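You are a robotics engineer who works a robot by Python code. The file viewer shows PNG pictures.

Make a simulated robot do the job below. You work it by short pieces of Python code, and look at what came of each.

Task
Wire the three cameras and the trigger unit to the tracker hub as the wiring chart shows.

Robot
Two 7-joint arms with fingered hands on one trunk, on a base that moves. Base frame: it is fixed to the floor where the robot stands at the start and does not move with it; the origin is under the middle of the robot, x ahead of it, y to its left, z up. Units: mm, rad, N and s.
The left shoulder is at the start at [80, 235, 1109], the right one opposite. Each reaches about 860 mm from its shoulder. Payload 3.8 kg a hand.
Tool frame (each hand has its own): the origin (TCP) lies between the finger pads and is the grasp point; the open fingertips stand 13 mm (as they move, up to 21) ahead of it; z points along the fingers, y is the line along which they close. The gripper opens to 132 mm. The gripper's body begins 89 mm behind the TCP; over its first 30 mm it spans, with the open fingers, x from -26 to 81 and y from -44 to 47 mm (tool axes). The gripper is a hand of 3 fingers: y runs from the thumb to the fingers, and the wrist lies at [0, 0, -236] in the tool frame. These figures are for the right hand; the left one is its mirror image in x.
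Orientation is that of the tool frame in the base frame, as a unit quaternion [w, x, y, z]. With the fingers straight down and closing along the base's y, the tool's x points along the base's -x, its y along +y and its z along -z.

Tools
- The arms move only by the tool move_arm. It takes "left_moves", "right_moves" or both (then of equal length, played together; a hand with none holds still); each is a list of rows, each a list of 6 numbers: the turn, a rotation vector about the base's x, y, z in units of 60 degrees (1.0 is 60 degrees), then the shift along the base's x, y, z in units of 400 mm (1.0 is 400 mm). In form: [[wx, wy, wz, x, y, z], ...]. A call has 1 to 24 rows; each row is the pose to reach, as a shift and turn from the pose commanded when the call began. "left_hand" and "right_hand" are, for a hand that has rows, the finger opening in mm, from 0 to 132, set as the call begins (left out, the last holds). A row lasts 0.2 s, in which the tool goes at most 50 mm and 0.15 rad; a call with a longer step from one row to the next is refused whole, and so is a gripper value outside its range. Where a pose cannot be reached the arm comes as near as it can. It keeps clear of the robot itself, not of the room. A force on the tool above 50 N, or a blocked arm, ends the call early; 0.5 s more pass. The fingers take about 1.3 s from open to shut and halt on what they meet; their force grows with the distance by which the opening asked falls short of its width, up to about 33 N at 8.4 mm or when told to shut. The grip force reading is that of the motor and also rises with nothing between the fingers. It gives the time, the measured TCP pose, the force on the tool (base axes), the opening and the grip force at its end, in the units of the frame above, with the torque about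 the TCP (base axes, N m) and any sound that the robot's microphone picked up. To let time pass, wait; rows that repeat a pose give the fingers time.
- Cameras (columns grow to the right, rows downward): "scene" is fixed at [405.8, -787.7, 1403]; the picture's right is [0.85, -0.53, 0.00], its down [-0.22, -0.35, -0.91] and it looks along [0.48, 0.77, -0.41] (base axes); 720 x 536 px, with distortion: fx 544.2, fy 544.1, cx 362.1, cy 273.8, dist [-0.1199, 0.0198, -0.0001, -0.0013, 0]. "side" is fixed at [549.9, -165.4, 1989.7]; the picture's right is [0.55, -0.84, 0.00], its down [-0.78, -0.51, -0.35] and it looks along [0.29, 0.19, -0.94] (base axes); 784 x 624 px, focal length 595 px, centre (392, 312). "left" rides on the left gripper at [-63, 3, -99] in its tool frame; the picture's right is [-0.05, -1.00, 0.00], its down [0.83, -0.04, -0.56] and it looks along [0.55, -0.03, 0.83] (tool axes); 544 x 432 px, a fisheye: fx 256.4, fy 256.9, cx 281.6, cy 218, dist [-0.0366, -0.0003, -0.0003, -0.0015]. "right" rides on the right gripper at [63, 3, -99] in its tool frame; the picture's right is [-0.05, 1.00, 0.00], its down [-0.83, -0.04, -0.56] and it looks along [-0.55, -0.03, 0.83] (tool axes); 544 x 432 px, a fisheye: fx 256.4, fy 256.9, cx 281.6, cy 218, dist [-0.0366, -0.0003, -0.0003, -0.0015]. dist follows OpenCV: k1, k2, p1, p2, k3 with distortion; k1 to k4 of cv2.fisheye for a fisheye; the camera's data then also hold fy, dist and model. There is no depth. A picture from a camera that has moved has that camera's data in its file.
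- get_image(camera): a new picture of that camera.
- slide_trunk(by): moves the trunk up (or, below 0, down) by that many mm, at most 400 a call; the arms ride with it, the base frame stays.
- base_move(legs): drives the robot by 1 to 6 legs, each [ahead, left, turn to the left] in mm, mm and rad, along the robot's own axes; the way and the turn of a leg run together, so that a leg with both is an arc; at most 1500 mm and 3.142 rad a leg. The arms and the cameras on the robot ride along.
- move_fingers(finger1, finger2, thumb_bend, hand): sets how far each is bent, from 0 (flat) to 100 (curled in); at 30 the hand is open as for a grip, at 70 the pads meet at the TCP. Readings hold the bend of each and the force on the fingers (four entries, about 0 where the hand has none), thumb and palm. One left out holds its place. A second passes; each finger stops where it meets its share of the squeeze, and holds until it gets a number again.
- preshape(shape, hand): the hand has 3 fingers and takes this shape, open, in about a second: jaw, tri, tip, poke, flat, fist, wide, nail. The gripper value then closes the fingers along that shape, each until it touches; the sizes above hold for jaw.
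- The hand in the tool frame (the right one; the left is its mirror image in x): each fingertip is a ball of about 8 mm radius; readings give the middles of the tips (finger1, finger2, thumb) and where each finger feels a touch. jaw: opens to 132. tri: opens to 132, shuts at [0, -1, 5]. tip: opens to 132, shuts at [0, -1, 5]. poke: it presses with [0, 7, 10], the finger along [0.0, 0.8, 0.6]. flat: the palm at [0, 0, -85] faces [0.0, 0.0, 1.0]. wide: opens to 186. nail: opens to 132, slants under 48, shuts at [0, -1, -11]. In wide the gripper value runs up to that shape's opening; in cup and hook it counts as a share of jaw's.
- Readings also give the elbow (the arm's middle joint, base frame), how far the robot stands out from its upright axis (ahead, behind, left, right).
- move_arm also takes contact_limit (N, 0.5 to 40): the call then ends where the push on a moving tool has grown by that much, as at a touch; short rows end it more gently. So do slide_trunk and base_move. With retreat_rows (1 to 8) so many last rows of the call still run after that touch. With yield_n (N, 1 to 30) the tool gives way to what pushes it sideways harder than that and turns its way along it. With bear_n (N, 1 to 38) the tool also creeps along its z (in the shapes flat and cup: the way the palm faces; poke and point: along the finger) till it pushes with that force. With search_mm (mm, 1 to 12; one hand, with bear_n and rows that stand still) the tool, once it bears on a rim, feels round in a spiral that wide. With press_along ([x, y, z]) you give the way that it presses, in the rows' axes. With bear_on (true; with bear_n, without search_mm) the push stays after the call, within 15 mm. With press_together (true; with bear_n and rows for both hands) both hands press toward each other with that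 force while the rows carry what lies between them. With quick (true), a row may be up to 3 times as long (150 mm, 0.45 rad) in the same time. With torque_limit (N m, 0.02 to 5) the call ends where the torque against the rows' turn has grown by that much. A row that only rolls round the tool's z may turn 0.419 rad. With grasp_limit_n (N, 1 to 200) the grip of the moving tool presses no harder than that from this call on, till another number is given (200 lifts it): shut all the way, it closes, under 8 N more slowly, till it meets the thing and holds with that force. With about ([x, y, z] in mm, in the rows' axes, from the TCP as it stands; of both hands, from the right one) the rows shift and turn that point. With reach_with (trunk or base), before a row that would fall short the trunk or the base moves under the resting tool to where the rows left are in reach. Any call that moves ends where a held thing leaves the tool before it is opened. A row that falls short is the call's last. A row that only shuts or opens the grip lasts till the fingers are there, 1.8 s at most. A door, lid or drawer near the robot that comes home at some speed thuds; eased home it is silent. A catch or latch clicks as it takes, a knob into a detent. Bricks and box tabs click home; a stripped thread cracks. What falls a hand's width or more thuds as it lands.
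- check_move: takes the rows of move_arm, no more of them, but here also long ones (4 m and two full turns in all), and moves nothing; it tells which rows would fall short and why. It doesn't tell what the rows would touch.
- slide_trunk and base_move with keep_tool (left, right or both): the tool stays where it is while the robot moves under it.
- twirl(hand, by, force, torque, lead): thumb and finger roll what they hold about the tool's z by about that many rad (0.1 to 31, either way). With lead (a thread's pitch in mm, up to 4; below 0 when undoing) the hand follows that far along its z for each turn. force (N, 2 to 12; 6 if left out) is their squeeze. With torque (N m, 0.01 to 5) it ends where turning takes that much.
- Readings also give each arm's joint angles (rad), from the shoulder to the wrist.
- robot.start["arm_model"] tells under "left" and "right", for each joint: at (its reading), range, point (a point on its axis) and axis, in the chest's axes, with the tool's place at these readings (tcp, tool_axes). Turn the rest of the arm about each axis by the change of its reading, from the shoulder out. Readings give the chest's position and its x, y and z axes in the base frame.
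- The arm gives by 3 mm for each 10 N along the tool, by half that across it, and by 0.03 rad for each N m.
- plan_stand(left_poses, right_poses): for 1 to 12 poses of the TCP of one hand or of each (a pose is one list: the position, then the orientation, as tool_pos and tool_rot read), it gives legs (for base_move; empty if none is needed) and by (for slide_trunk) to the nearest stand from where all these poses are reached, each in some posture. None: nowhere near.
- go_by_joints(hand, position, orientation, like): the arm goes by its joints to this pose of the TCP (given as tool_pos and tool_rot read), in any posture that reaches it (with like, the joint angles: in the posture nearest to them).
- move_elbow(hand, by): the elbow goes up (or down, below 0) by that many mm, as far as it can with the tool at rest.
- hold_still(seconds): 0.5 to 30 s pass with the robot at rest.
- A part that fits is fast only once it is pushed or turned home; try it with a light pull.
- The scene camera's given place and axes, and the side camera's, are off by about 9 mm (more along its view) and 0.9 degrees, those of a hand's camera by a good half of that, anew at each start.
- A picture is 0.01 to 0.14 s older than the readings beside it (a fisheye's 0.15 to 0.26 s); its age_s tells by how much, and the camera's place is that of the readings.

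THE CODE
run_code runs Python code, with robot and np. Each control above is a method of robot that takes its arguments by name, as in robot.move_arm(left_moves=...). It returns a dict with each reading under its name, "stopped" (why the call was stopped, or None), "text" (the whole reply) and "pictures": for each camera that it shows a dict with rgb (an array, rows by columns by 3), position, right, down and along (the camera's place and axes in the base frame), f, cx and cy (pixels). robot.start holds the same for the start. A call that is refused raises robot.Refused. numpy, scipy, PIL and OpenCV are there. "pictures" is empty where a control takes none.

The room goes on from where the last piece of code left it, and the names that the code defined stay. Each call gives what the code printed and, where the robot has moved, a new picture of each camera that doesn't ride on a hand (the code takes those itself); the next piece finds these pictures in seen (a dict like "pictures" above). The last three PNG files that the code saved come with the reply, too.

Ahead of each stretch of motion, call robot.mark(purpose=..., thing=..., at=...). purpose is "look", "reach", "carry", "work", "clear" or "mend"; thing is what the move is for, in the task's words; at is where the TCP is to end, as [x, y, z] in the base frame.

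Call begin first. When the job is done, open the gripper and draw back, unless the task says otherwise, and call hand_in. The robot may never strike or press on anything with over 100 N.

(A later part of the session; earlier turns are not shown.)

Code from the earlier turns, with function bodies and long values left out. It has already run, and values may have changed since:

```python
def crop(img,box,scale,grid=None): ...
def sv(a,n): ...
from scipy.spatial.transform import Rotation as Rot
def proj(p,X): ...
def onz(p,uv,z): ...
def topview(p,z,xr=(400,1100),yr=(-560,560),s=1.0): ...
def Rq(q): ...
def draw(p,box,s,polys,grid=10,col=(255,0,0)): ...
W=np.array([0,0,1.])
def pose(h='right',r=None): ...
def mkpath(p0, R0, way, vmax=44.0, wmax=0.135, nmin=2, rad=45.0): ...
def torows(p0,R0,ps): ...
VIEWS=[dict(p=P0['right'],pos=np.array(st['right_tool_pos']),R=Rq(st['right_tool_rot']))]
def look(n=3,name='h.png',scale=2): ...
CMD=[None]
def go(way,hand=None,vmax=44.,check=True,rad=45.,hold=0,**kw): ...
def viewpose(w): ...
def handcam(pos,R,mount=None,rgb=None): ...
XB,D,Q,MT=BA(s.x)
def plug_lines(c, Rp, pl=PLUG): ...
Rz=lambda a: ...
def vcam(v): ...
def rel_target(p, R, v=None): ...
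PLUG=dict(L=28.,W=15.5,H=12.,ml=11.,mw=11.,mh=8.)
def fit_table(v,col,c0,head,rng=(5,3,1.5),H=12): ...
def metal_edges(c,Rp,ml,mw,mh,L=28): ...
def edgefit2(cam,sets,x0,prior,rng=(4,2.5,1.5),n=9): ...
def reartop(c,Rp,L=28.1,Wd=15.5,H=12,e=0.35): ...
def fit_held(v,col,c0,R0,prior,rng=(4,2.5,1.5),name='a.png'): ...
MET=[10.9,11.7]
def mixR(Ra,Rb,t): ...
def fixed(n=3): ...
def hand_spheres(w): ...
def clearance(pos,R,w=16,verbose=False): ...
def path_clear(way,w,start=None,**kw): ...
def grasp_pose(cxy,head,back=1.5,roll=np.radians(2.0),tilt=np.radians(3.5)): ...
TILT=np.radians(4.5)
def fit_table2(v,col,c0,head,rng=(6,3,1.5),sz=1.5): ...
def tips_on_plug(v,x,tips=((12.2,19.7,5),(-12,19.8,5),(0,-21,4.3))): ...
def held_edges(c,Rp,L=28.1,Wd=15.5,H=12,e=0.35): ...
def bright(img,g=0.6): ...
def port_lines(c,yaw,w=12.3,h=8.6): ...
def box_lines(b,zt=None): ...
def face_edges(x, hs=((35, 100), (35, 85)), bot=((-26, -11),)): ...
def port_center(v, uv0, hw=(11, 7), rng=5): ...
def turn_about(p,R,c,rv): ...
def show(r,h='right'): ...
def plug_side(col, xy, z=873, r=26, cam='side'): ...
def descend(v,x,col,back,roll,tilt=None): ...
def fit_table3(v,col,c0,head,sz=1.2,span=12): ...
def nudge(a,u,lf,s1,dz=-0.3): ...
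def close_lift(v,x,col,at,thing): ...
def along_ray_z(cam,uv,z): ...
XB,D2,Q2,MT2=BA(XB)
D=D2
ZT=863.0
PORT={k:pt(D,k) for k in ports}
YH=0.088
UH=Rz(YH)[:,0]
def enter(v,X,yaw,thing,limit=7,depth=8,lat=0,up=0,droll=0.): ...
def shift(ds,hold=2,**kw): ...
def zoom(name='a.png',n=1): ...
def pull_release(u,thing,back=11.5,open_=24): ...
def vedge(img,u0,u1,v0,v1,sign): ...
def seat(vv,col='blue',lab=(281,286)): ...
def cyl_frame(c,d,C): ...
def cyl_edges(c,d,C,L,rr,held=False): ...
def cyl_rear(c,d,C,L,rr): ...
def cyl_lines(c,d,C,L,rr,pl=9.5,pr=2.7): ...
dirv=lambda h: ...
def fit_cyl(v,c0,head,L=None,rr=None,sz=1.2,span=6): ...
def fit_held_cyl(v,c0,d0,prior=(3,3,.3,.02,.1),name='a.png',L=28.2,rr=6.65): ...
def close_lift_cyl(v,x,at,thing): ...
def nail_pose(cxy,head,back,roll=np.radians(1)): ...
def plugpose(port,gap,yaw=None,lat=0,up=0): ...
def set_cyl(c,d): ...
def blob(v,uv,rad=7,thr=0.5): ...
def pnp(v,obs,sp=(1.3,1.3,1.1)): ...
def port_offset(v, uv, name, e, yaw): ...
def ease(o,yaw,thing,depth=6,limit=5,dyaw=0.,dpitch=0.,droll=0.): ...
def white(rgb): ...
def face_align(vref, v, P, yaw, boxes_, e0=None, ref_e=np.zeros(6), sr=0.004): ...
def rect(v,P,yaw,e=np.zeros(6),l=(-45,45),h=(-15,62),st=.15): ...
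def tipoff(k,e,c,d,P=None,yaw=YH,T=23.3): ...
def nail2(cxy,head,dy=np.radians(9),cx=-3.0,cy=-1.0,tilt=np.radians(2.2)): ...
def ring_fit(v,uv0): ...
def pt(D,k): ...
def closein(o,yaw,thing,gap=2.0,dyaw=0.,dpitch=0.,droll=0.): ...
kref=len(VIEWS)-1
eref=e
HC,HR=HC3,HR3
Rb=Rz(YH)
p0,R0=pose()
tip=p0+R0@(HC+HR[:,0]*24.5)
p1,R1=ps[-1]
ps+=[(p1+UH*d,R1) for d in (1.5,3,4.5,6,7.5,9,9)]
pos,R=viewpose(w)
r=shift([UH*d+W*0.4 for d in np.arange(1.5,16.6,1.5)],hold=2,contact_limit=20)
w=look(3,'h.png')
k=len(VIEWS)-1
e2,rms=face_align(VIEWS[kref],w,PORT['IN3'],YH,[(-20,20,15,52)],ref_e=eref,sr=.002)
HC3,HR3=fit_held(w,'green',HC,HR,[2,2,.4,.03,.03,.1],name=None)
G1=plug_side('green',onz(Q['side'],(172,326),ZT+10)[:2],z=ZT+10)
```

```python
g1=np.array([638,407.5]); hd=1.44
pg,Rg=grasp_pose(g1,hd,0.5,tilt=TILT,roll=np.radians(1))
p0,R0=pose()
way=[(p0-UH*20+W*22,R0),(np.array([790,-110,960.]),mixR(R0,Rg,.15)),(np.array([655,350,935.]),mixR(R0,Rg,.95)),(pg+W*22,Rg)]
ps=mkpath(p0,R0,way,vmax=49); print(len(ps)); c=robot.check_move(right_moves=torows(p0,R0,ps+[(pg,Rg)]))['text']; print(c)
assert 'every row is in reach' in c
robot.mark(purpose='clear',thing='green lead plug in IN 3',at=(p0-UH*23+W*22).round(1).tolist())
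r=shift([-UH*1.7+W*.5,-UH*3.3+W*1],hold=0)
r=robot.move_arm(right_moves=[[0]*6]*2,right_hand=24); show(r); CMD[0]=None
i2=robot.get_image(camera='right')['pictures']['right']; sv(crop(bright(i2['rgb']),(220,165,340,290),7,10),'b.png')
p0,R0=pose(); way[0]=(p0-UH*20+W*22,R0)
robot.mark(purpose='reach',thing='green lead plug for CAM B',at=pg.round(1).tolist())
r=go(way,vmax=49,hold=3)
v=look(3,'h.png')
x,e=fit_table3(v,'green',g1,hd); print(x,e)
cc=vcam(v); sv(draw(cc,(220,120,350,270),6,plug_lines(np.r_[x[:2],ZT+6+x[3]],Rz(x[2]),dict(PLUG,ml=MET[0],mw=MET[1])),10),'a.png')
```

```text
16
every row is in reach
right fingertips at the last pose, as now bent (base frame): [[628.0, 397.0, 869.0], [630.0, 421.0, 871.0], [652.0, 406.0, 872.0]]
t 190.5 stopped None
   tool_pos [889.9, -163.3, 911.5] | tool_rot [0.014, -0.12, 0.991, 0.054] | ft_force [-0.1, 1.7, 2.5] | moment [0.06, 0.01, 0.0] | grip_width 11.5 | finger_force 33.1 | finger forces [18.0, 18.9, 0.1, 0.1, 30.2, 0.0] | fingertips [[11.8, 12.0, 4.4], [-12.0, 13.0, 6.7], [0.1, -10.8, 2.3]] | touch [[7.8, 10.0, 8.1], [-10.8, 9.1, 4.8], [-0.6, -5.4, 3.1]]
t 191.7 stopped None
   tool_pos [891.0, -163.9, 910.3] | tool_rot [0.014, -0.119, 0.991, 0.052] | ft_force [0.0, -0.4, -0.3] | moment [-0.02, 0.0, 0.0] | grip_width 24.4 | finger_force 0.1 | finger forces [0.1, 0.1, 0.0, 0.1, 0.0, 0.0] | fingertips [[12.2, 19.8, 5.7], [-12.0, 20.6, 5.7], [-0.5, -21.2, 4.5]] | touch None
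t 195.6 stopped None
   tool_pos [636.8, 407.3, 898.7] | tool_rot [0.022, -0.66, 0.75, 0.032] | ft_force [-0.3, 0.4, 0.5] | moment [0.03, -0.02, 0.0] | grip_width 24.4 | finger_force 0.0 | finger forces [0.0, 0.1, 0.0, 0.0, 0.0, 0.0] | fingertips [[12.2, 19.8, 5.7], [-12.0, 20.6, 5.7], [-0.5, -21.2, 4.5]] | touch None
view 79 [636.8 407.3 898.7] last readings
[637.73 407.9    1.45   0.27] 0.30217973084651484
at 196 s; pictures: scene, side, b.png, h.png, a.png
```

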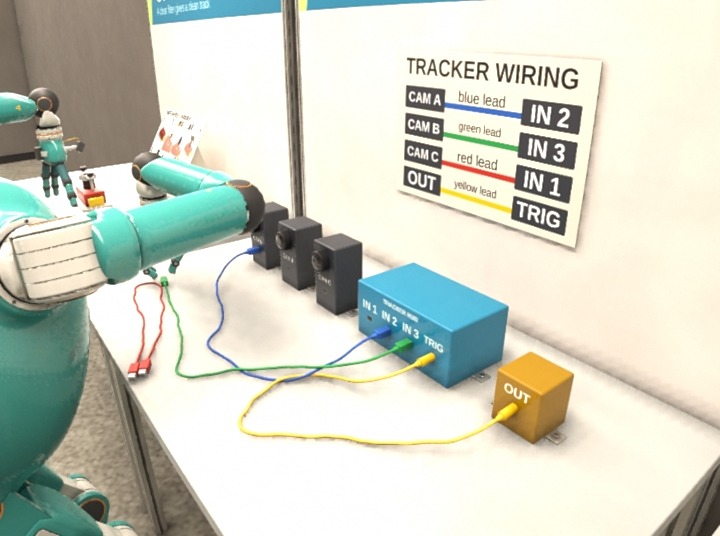

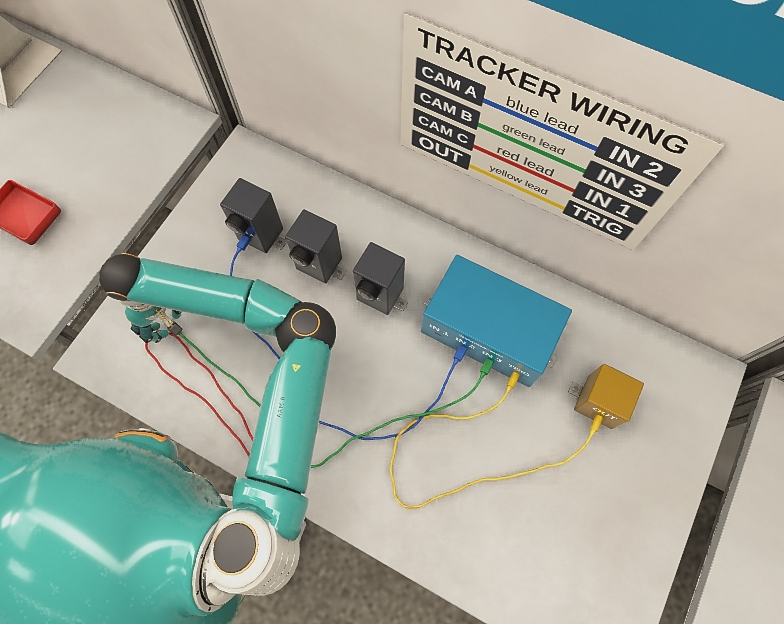

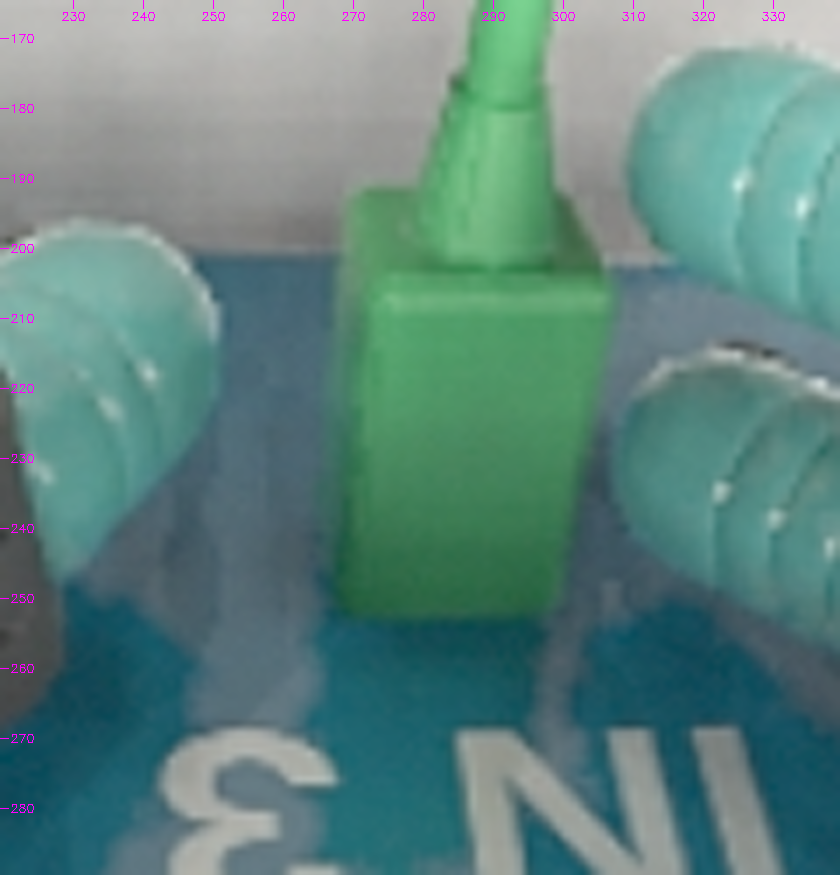

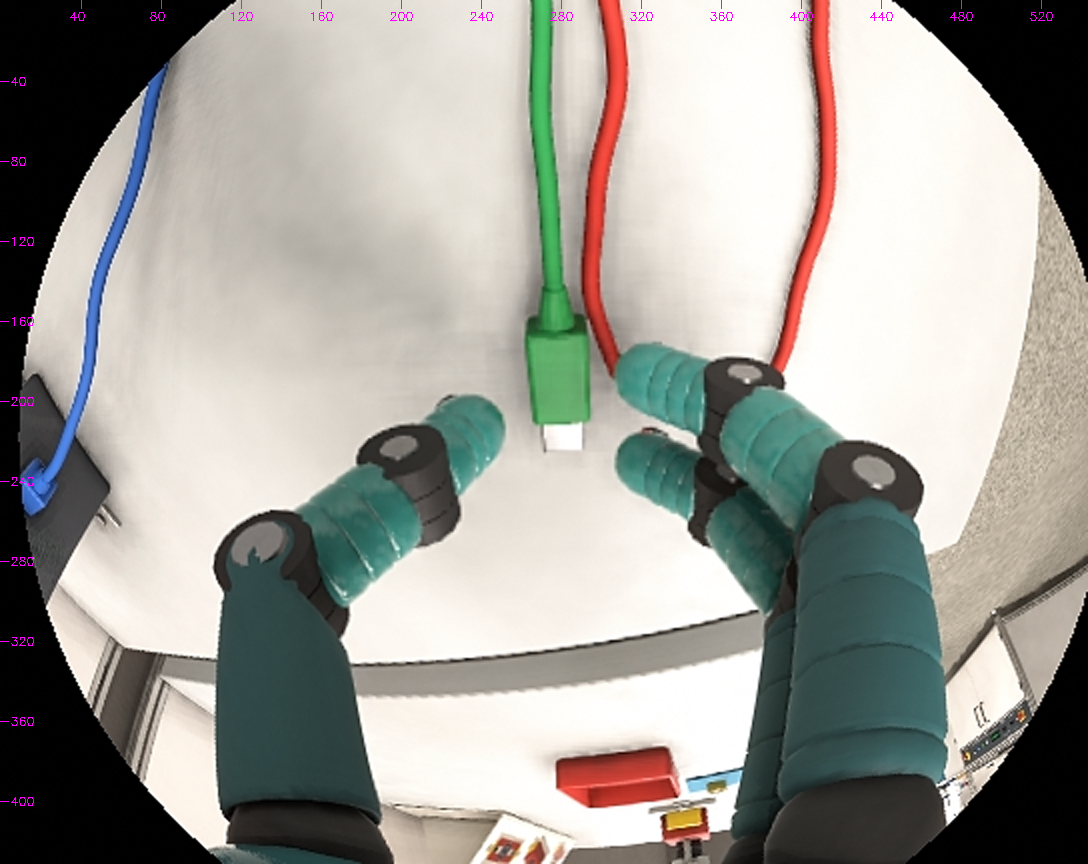

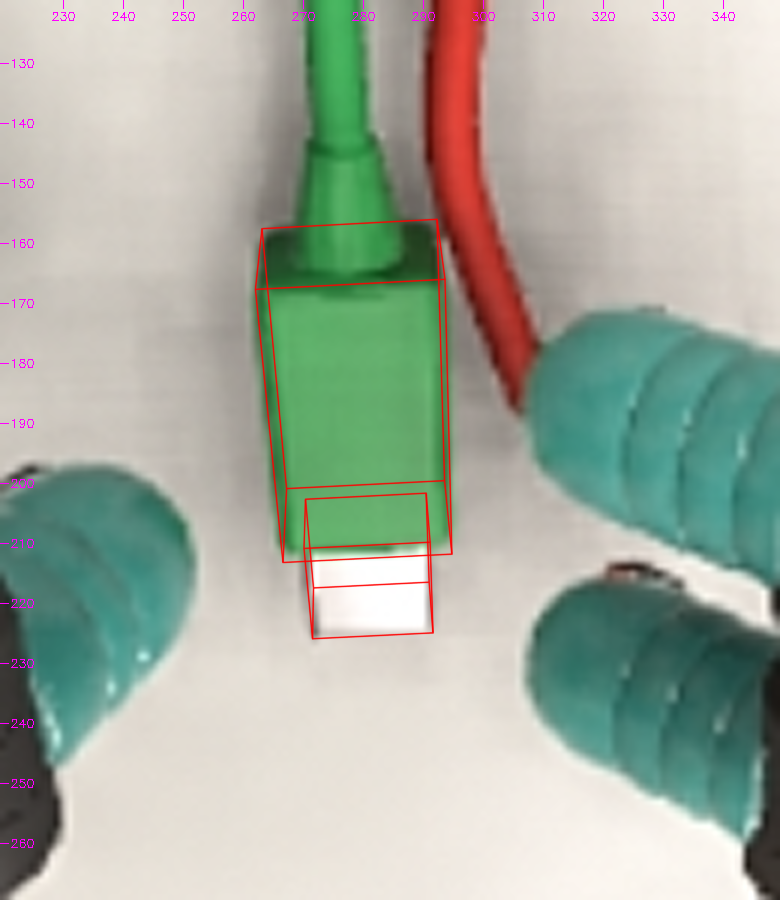

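```python
pg,Rg=grasp_pose(x[:2],x[2],1.2,tilt=TILT,roll=np.radians(1)); rt=-np.cross(W,dirv(x[2])); print(pg)
pg[2]=876.3
robot.mark(purpose='reach',thing='green lead plug for CAM B',at=(pg+rt*21).round(1).tolist())
way=[rel_target(pg+rt*a_+W*b_,Rg,v) for a_,b_ in((2,9),(6,6),(17,5),(21,1.5),(21.5,-3))]
r=go(way,vmax=5,rad=3,contact_limit=3,hold=1)
v=look(3,'h.png')
x,e=fit_table3(v,'green',x[:2]+rt[:2]*17,x[2],span=9); print(x,e)
a,u_,lf_=tips_on_plug(v,x)
cc=vcam(v); sv(draw(cc,(220,140,370,280),6,plug_lines(np.r_[x[:2],ZT+6+x[3]],Rz(x[2]),dict(PLUG,ml=MET[0],mw=MET[1])),10),'a.png')
```

```text
[637.12 406.37 876.19]
t 198.3 stopped stopped in row 11 (right hand): the force on the tool changed by as much as was asked; the commanded pose now lies on the row's line, as far along as the tool got
   tool_pos [657.5, 404.3, 874.4] | tool_rot [0.022, -0.659, 0.751, 0.032] | ft_force [1.1, -0.2, 0.0] | moment [-0.01, 0.0, 0.03] | grip_width 24.4 | finger_force 0.1 | finger forces [0.2, 0.1, 0.0, 0.0, 0.2, 0.1] | fingertips [[12.2, 19.8, 5.7], [-12.0, 20.6, 5.7], [-0.5, -21.2, 4.5]] | touch None
   stopped in row 11 (right hand): the force on the tool changed by as much as was asked; the commanded pose now lies on the row's line, as far along as the tool got
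view 80 [657.5 404.3 874.4] last readings
[653.52 402.67   1.45  -0.52] 0.37566629402285173
rear,front,thumb: from front / side / height [[22.9, 16.0, 6.7], [-1.2, 15.9, 8.6], [11.1, -24.8, 7.6]]
at 198 s; pictures: scene, side, h.png, a.png
```

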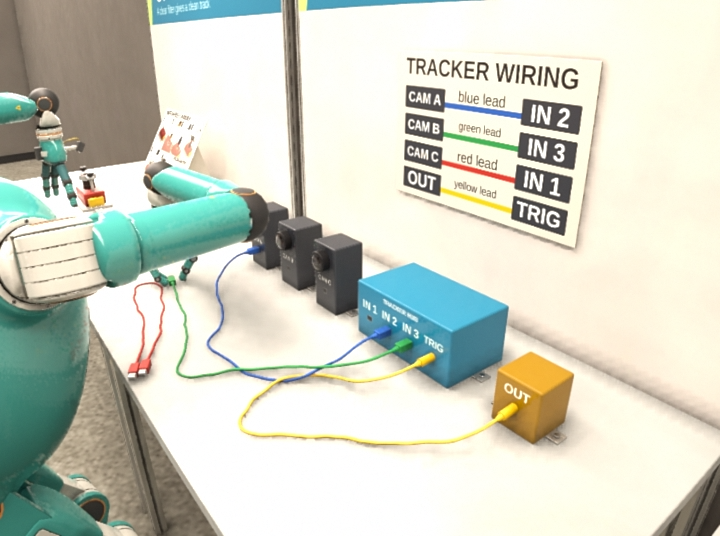

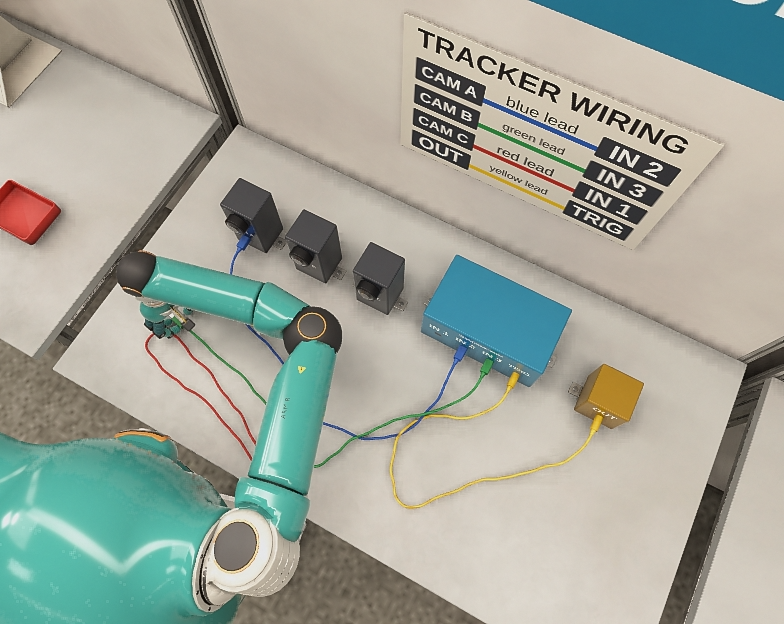

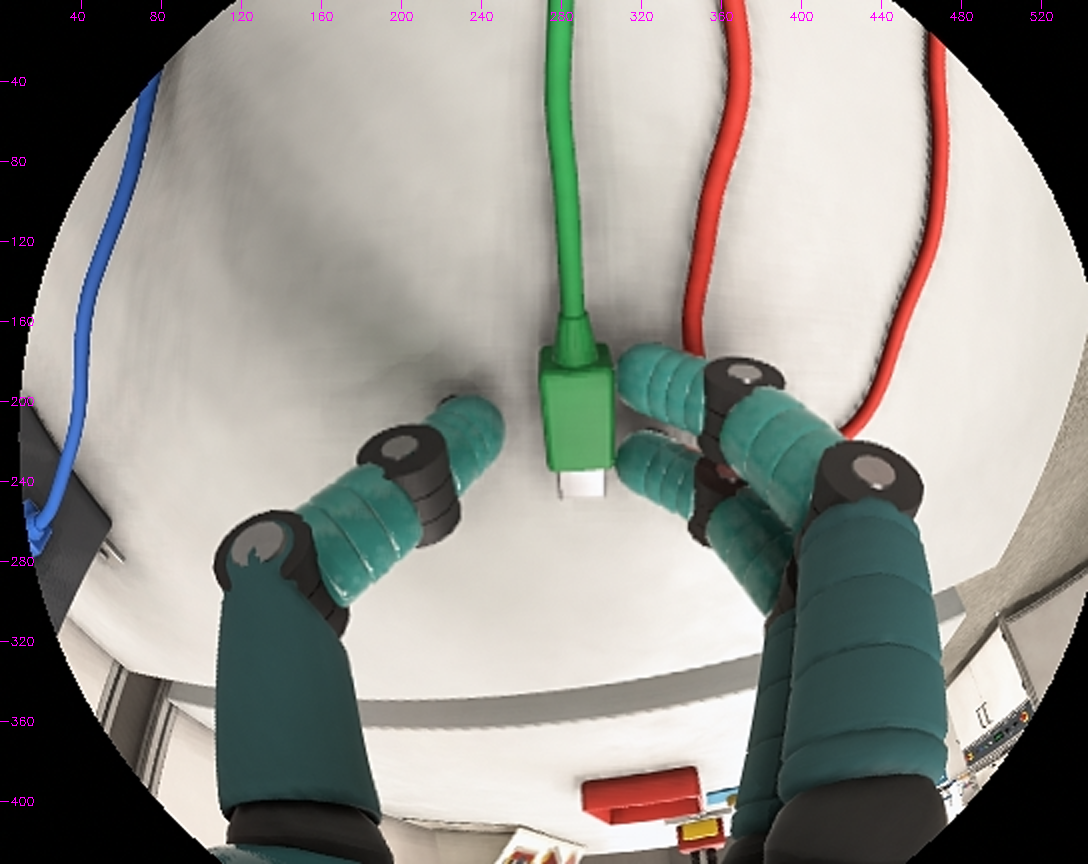

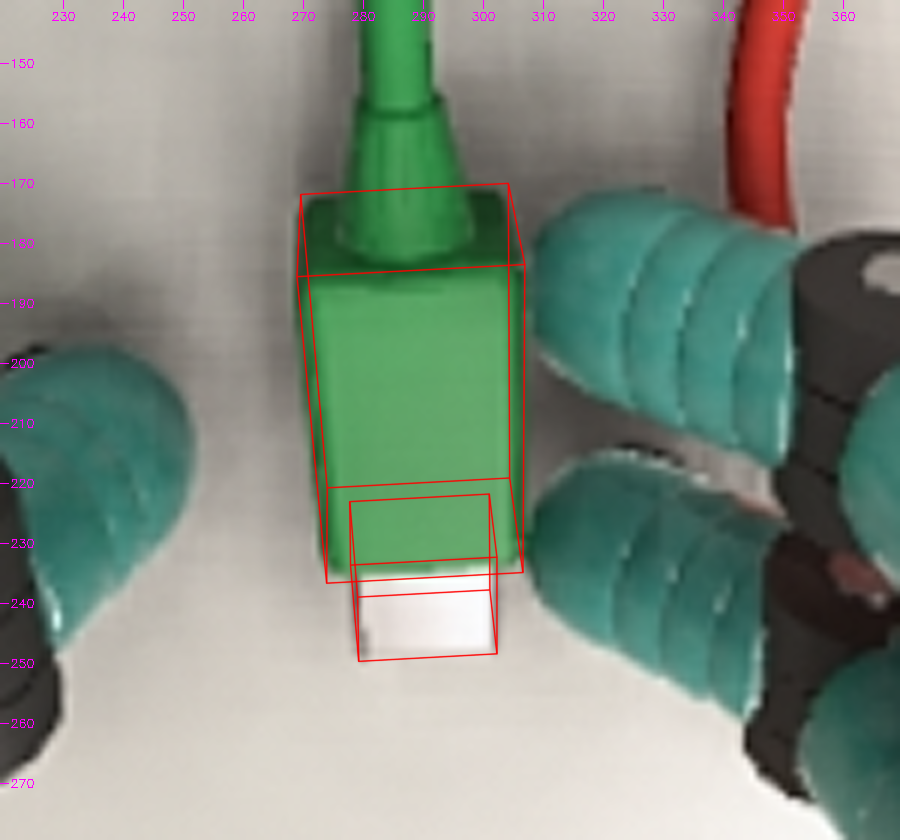

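```python
p0,R0=pose(); sh=u_*(a[1,0]-4.0)+lf_*2.0-W*0.1
r=robot.move_arm(right_moves=torows(p0,R0,[(p0+sh*.35+lf_*1+W*.7,R0),(p0+sh*.8+W*.5,R0),(p0+sh,R0),(p0+sh,R0),(p0+sh,R0)])); show(r); CMD[0]=None
v=look(3,None)
x,e=fit_table3(v,'green',x[:2],x[2],span=6); print(x,e)
a,u_,lf_=tips_on_plug(v,x)
cc=vcam(v); sv(draw(cc,(220,140,370,280),6,plug_lines(np.r_[x[:2],ZT+6+x[3]],Rz(x[2]),dict(PLUG,ml=MET[0],mw=MET[1])),10),'a.png')
```

```text
t 199.3 stopped None
   tool_pos [655.6, 399.0, 874.7] | tool_rot [0.023, -0.659, 0.751, 0.033] | ft_force [0.6, 1.3, 0.0] | moment [0.0, 0.01, 0.0] | grip_width 24.4 | finger_force 0.1 | finger forces [0.3, 0.1, 0.0, 0.1, 0.4, 0.0] | fingertips [[12.2, 19.8, 5.7], [-12.0, 20.6, 5.7], [-0.5, -21.2, 4.5]] | touch [[15.9, 18.7, 13.7], None, None]
view 81 [655.6 399.  874.7] last readings
[654.26 401.78   1.45  -0.37] 0.26883760794941763
rear,front,thumb: from front / side / height [[27.5, 17.9, 6.3], [3.4, 17.7, 8.2], [15.9, -23.0, 7.3]]
at 199 s; pictures: scene, side, a.png
```

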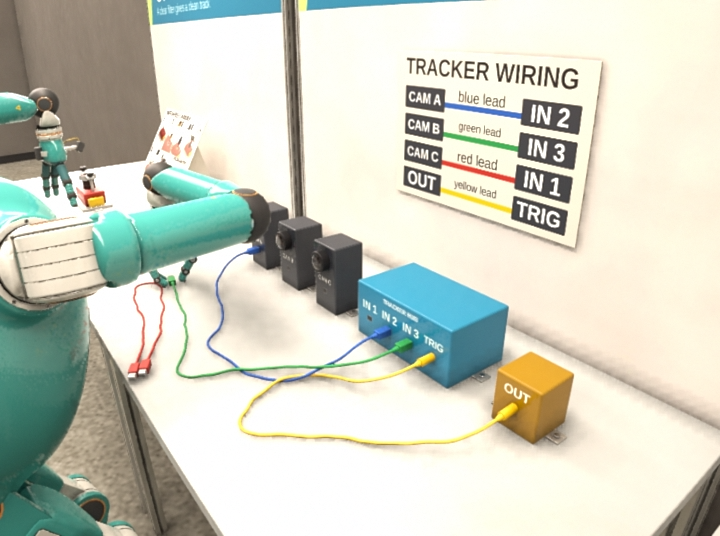

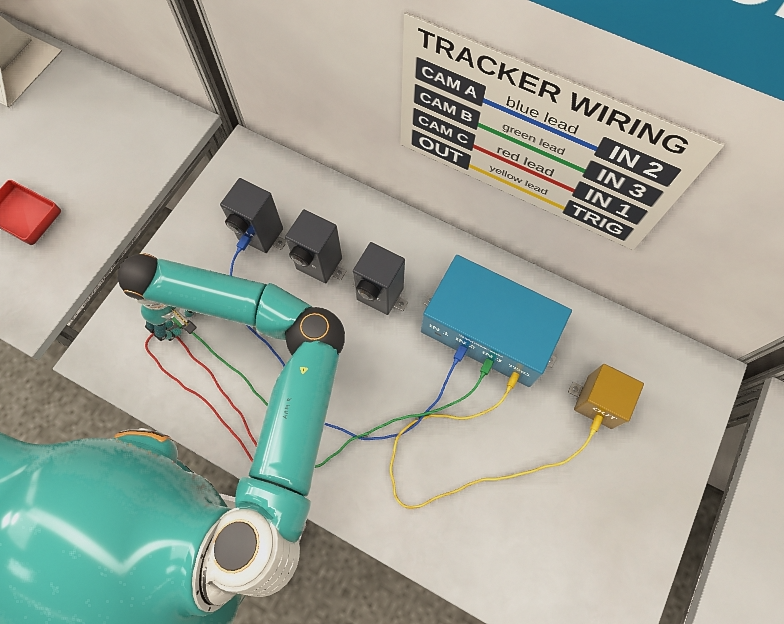

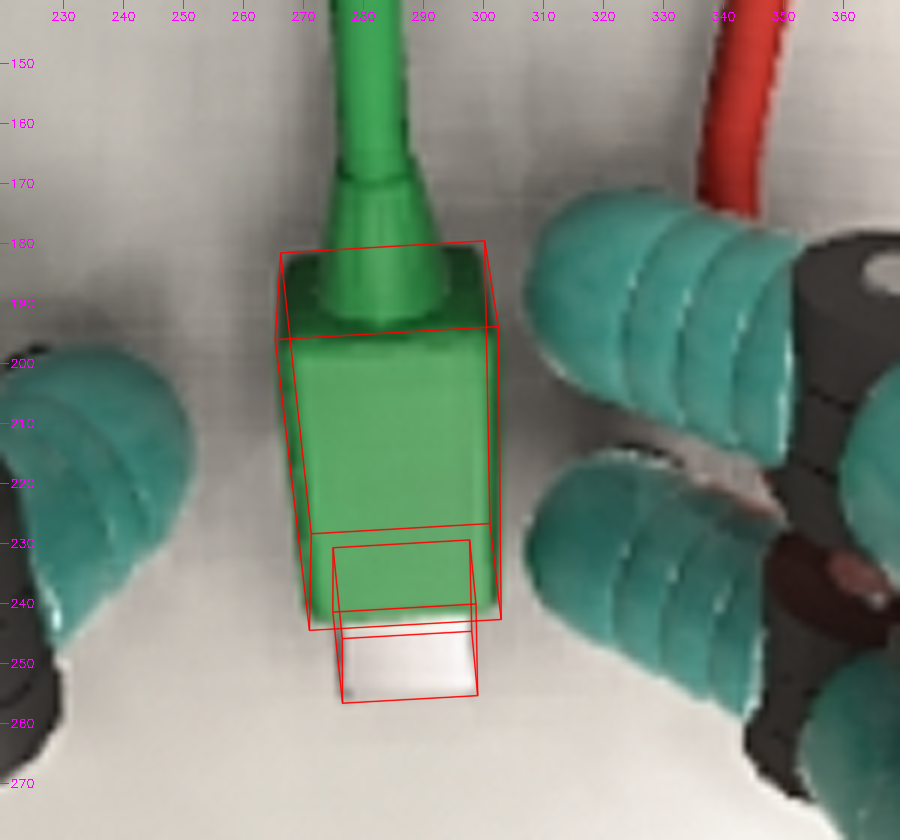

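```python
p0,R0=pose(); sh=-u_*0.6+lf_*0.8+W*0.1
r=robot.move_arm(right_moves=torows(p0,R0,[(p0+sh,R0)]*2),right_hand=20.5); show(r); CMD[0]=None
v=look(3,None)
x,e=fit_table3(v,'green',x[:2],x[2],span=3); print(x,e)
a,u_,lf_=tips_on_plug(v,x,tips=((12.2,18,5),(-12,18,5),(0,-19,4.3)))
if 3.5<a[1,0]<4.8:
    v2,(HC,HR)=close_lift(v,x,'green',PORT['CB']-UH*30+W*5,'green lead plug to CAM B'); print(HC,HR)
```

```text
t 200.2 stopped stopped in row 2 (right hand): the held thing left the tool; the commanded pose is now the measured one
   tool_pos [654.3, 398.2, 874.1] | tool_rot [0.023, -0.659, 0.751, 0.033] | ft_force [0.4, -0.3, 1.3] | moment [-0.02, -0.03, 0.01] | grip_width 19.5 | finger_force 0.0 | finger forces [0.4, 0.1, 0.0, 0.0, 0.8, 0.1] | fingertips [[11.4, 18.2, 6.1], [-11.9, 19.2, 6.6], [-0.3, -20.0, 5.3]] | touch [[16.0, 17.0, 14.8], None, [4.9, -23.1, 14.4]]
   stopped in row 2 (right hand): the held thing left the tool; the commanded pose is now the measured one
view 82 [654.3 398.2 874.1] last readings
[654.75 401.84   1.44  -0.27] 0.18122526244741438
rear,front,thumb: from front / side / height [[29.2, 17.7, 6.7], [5.1, 17.8, 8.5], [16.9, -19.3, 7.6]]
at 200 s; pictures: scene, side
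```

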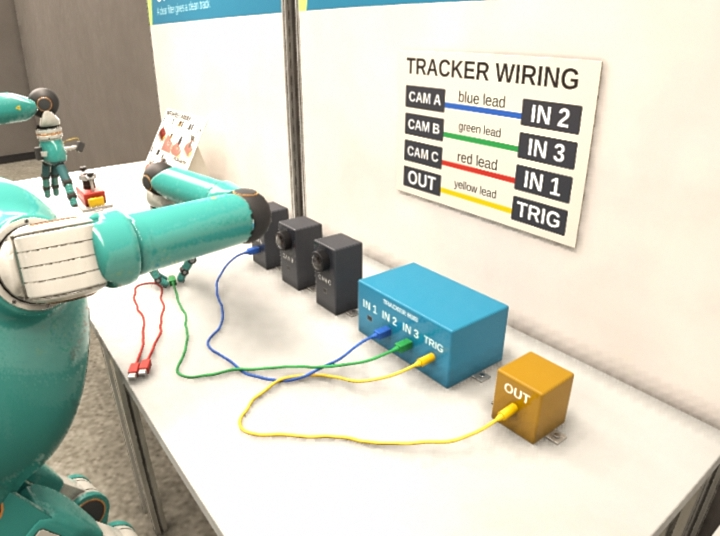

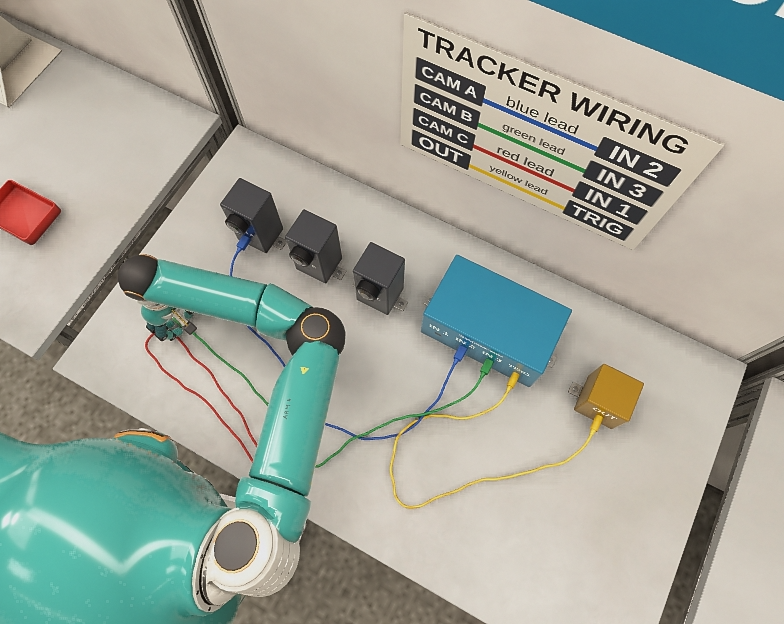

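```python
p0,R0=pose(); sh=u_*0.75+W*0.45
r=robot.move_arm(right_moves=torows(p0,R0,[(p0+sh,R0)]*2)); show(r); CMD[0]=None
v=look(3,None)
x,e=fit_table3(v,'green',x[:2],x[2],span=3); print(x,e)
a,u_,lf_=tips_on_plug(v,x,tips=((12.2,18,5),(-12,18,5),(0,-19,4.3)))
if 3.3<a[1,0]<4.8:
    v2,(HC,HR)=close_lift(v,x,'green',PORT['CB']-UH*30+W*5,'green lead plug to CAM B'); print(HC,HR)
```

```text
t 200.9 stopped None
   tool_pos [655.4, 398.9, 876.4] | tool_rot [0.022, -0.659, 0.751, 0.031] | ft_force [-0.1, 0.1, 0.7] | moment [0.01, 0.0, 0.01] | grip_width 18.5 | finger_force 0.1 | finger forces [0.0, 0.0, 0.1, 0.0, 0.1, 0.1] | fingertips [[12.0, 18.9, 4.6], [-11.8, 18.0, 6.1], [0.3, -18.7, 5.5]] | touch None
view 83 [655.4 398.9 876.4] last readings
[655.62 401.87   1.44   0.4 ] 0.3634310483951513
rear,front,thumb: from front / side / height [[28.3, 17.4, 7.2], [4.1, 17.5, 9.0], [16.0, -19.6, 8.1]]
before [-1.87  0.5   6.92]
t 202.1 stopped None
   tool_pos [655.4, 398.9, 876.4] | tool_rot [0.023, -0.659, 0.751, 0.032] | ft_force [-0.2, -0.1, 0.0] | moment [-0.05, -0.01, -0.02] | grip_width 11.0 | finger_force 33.0 | finger forces [15.0, 16.8, 0.0, 0.0, 31.8, 0.0] | fingertips [[11.8, 14.2, 4.8], [-11.8, 13.2, 5.3], [0.2, -13.2, 3.3]] | touch [[12.5, 9.4, 5.5], [-10.5, 8.1, 4.3], [-0.3, -7.4, 3.7]]
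t 202.9 stopped None
   tool_pos [654.5, 398.6, 890.4] | tool_rot [0.023, -0.659, 0.751, 0.032] | ft_force [-0.2, 0.0, -0.4] | moment [-0.01, 0.0, 0.02] | grip_width 11.0 | finger_force 32.9 | finger forces [15.1, 16.8, 0.1, 0.1, 31.8, 0.1] | fingertips [[11.8, 14.2, 4.8], [-11.8, 13.2, 5.3], [0.2, -13.2, 3.3]] | touch [[12.4, 8.9, 4.8], [-11.2, 7.8, 5.0], [-0.1, -7.7, 3.8]]
view 84 [654.5 398.6 890.4] last readings
held: shift [-0.66 -0.53 -0.03] roll,pitch,yaw deg [-0.3   2.05 -1.29] rms 0.57 c [-1.22 -0.03  5.67]
[-1.22 -0.03  5.67] [[-0.99 -0.02 -0.11]
 [-0.03  1.    0.06]
 [ 0.11  0.06 -0.99]]
at 203 s; pictures: scene, side, a.png
```

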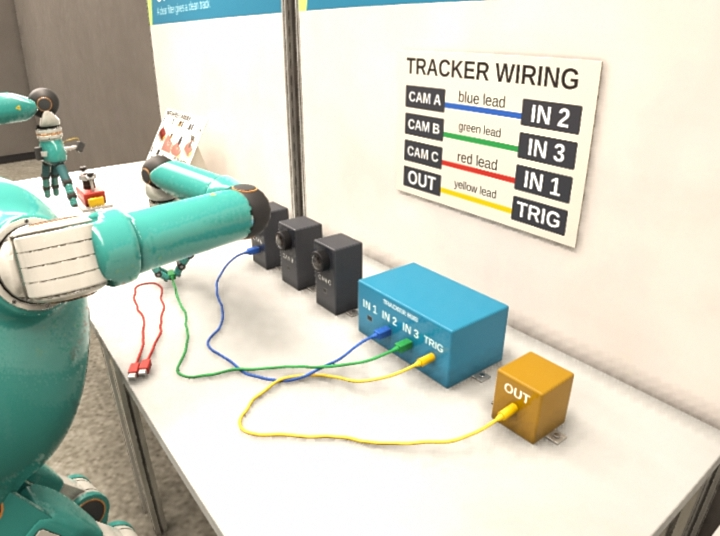

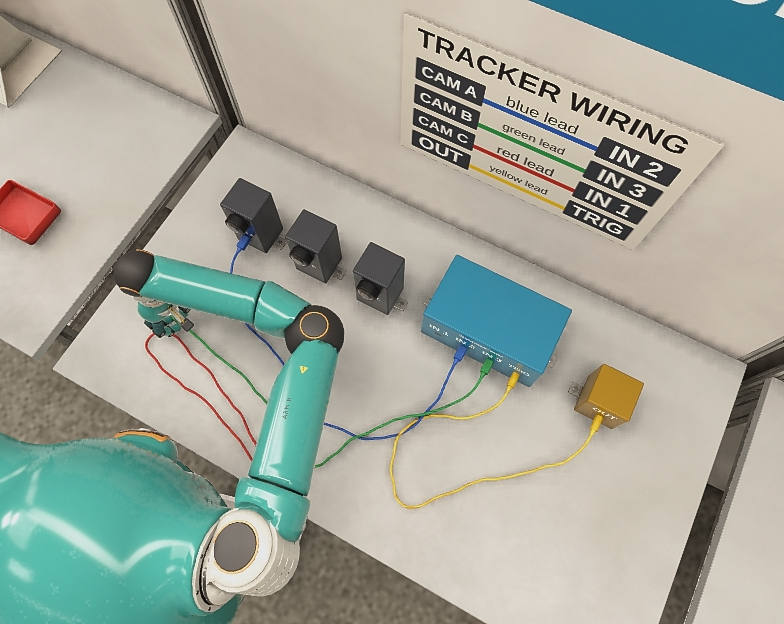

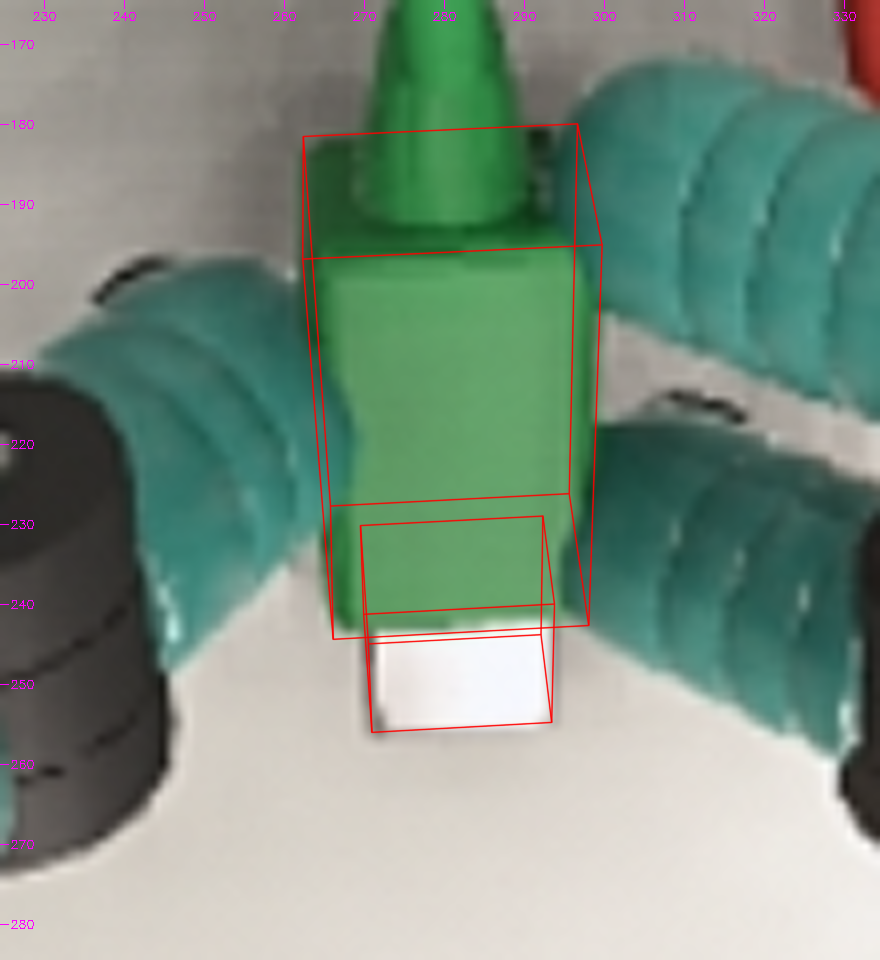

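```python
YB=D['B'][2]; UB=dirv(YB); VB=np.cross(W,UB)
HR=HR@Rot.from_rotvec([0.005,-0.02,0]).as_matrix(); HC=HC+np.array([-0.3,0,0.2])
for g in (6,-6,-12): print(g,clearance(*plugpose(PORT['CB'],g,YB),13))
pg,Rg=plugpose(PORT['CB'],6,YB); p0,R0=pose()
way=[(np.array([685,365,935.]),mixR(R0,Rg,.3)),(pg-UB*75+VB*8+W*14,mixR(R0,Rg,.95)),(pg-UB*30+W*1,Rg),(pg,Rg)]
print(path_clear(way,13,vmax=36)); print(len(mkpath(p0,R0,way,vmax=36)))
robot.mark(purpose='carry',thing='green lead plug to CAM B',at=pg.round(1).tolist())
r=go(way,hold=3,vmax=36)
v=look(4,'h.png')
HC2,HR2=fit_held(v,'green',HC,HR,[2,2,.3,.02,.01,.1],name=None)
pos,R=viewpose(v); cam=handcam(pos,R); uv0=proj(cam,PORT['CB'])[0]; print(uv0)
for k in ('Btr','Btl','Bbr','Bbl'): print(k,proj(cam,pt(D,k)))
sv(crop(bright(v['p']['rgb']),(235,175,335,295),8,10),'a.png')
```

```text
6 [('Blens', (np.float64(2.6), [-12.0, 33.0, -75.0])), ('B', (np.float64(13.7), [-12.0, 28.0, -15.0]))]
-6 [('Blens', (np.float64(-1.6), [-12.0, 33.0, -75.0])), ('B', (np.float64(1.7), [-12.0, 28.0, -15.0]))]
-12 [('B', (np.float64(-4.3), [-12.0, 28.0, -15.0])), ('Blens', (np.float64(-1.6), [-12.0, 33.0, -75.0]))]
(('Blens', (np.float64(2.6), [-12.0, 33.0, -75.0])), [842.0, 238.0, 912.0])
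14
t 206.4 stopped None
   tool_pos [841.7, 238.8, 912.4] | tool_rot [0.043, -0.064, 0.997, 0.031] | ft_force [-0.1, -0.1, -0.4] | moment [0.0, 0.0, 0.03] | grip_width 11.1 | finger_force 33.6 | finger forces [15.4, 16.8, 0.0, 0.0, 32.3, 0.0] | fingertips [[11.8, 14.2, 4.8], [-11.8, 13.2, 5.3], [0.2, -13.2, 3.3]] | touch [[11.3, 9.6, 4.8], [-10.9, 8.0, 4.8], [-0.3, -7.9, 3.1]]
view 85 [841.7 238.8 912.4] last readings
held: shift [-0.21 -0.1   0.1 ] roll,pitch,yaw deg [ 0.03 -1.6   0.02] rms 0.49 c [-1.31 -0.11  5.75]
[279.62 258.87]
Btr [[198.74 445.49]]
Btl [[385.45 432.43]]
Bbr [[224.03 213.5 ]]
Bbl [[328.15 208.78]]
at 206 s; pictures: scene, side, h.png, a.png
```

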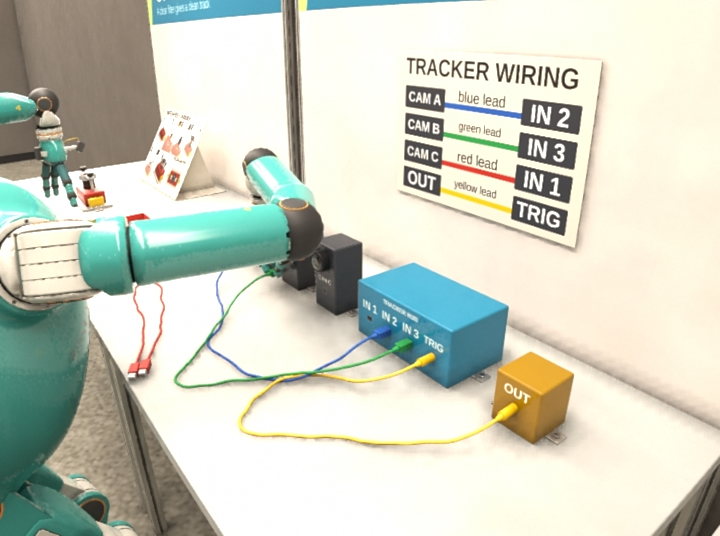

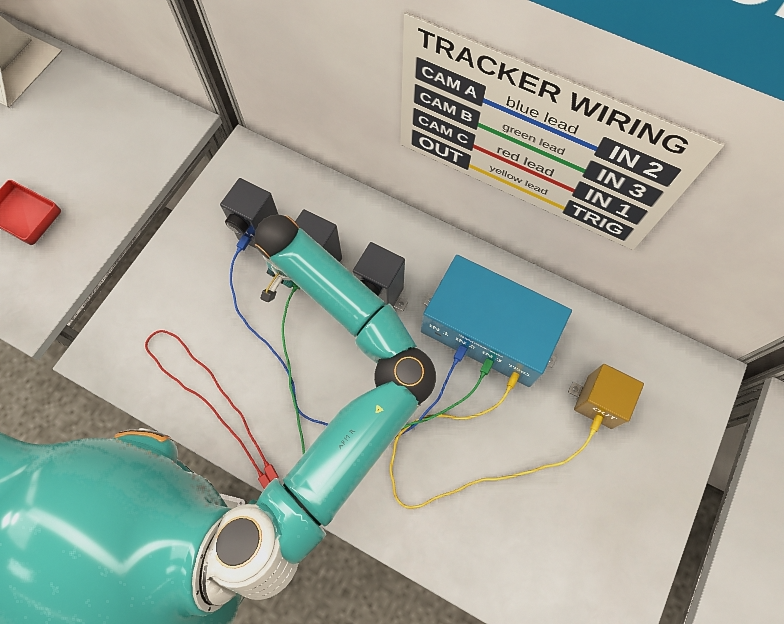

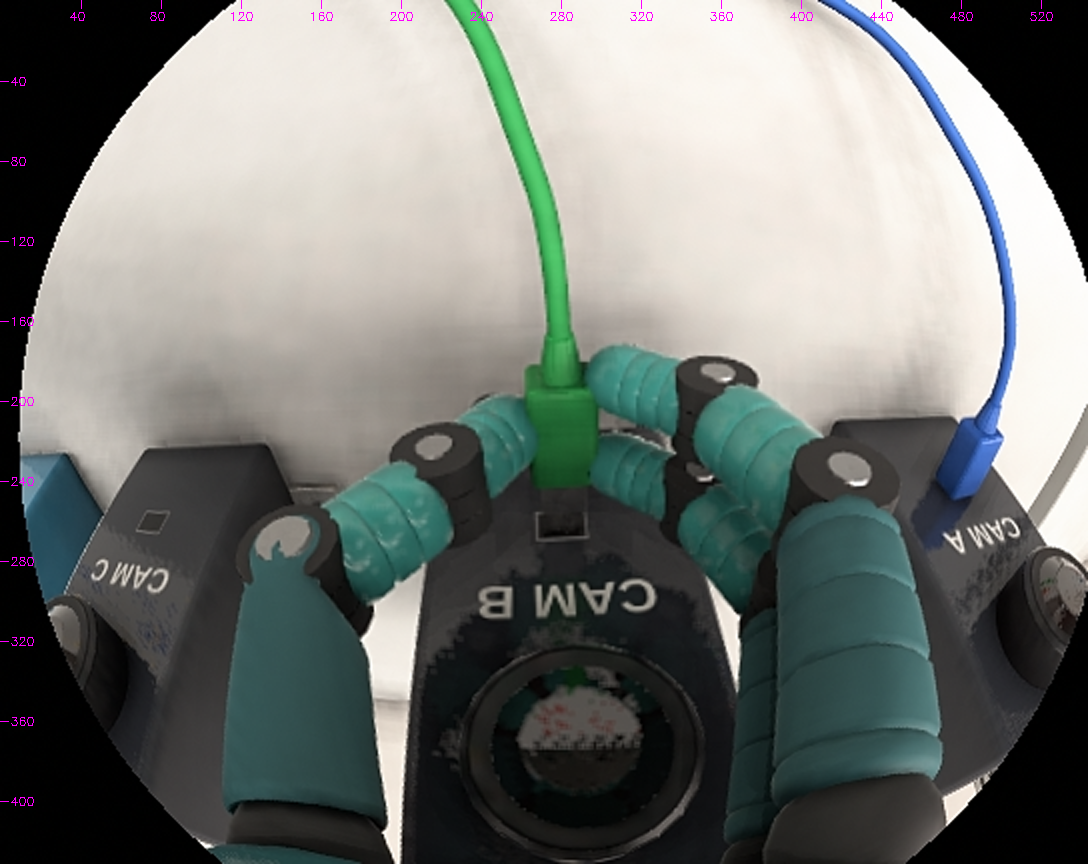

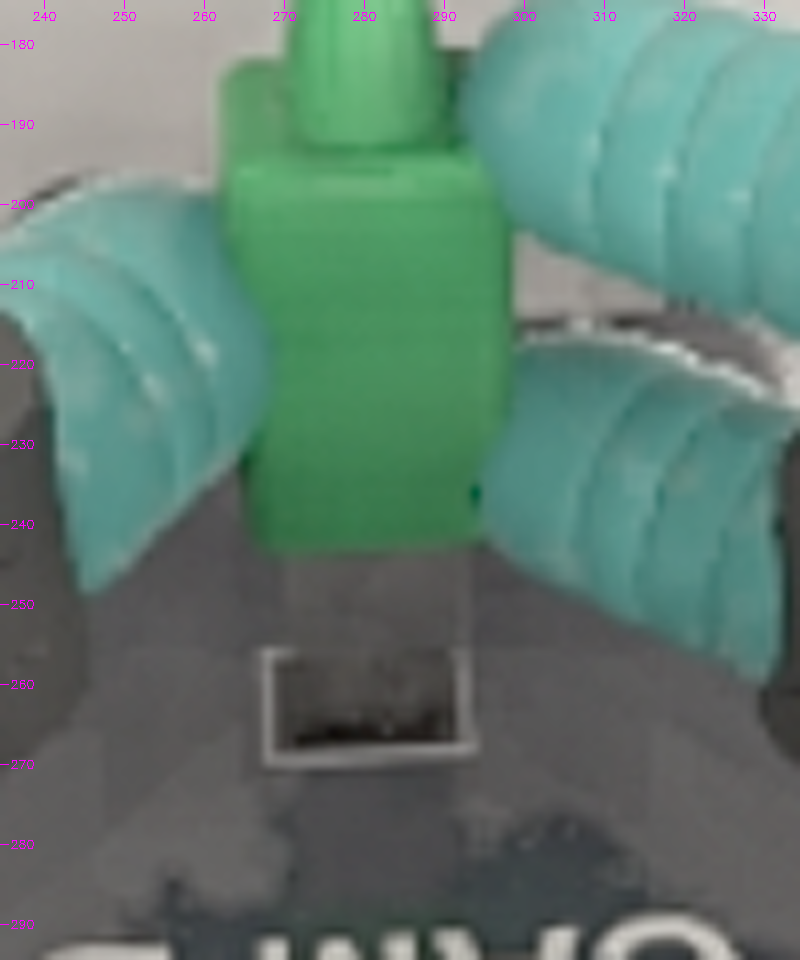

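```python
cam=handcam(pos,R,MT2)
for k in ('Cbr','Cbl','Abr','Abl'): print(k,proj(cam,pt(D,k)))
print(proj(cam,PORT['CC']))
img=bright(v['p']['rgb'])
sv(np.vstack([crop(img,(55,210,155,280),10,10)[:, :1000],crop(img,(400,195,500,235),10,10)]),'a.png')
print(port_center(v,(280.3,262.2),hw=(12.3,6.5),rng=2))
print([(k,w['pos'].tolist()) for k,w in enumerate(VIEWS) if w['pos'][1]>340 and w['pos'][0]>800], PORT)
```

```text
Cbr [[ 72.28 220.88]]
Cbl [[132.99 217.43]]
Abr [[418.21 207.03]]
Abl [[476.11 205.18]]
[[ 76.19 257.81]]
[280.3  262.2   12.46   6.9   -0.06   0.06]
[(12, [800.5, 383.6, 908.2]), (13, [827.8, 381.8, 915.6]), (14, [839.4, 383.4, 914.2]), (15, [843.7, 384.1, 913.8]), (16, [845.5, 385.0, 913.6]), (17, [847.6, 384.2, 913.4]), (18, [846.1, 383.5, 913.0]), (19, [843.2, 383.8, 913.1])] {'CA': array([863.66, 386.75, 906.02]), 'CB': array([875.92, 241.63, 906.21]), 'CC': array([888.54,  97.71, 906.19]), 'IN1': array([900.33, -49.12, 905.87]), 'IN2': array([ 905.19, -104.54,  906.11]), 'IN3': array([ 909.97, -159.06,  906.1 ]), 'TRIG': array([ 914.8 , -214.14,  906.04]), 'OUT': array([ 930.03, -381.06,  905.93])}
at 206 s; pictures: a.png
```

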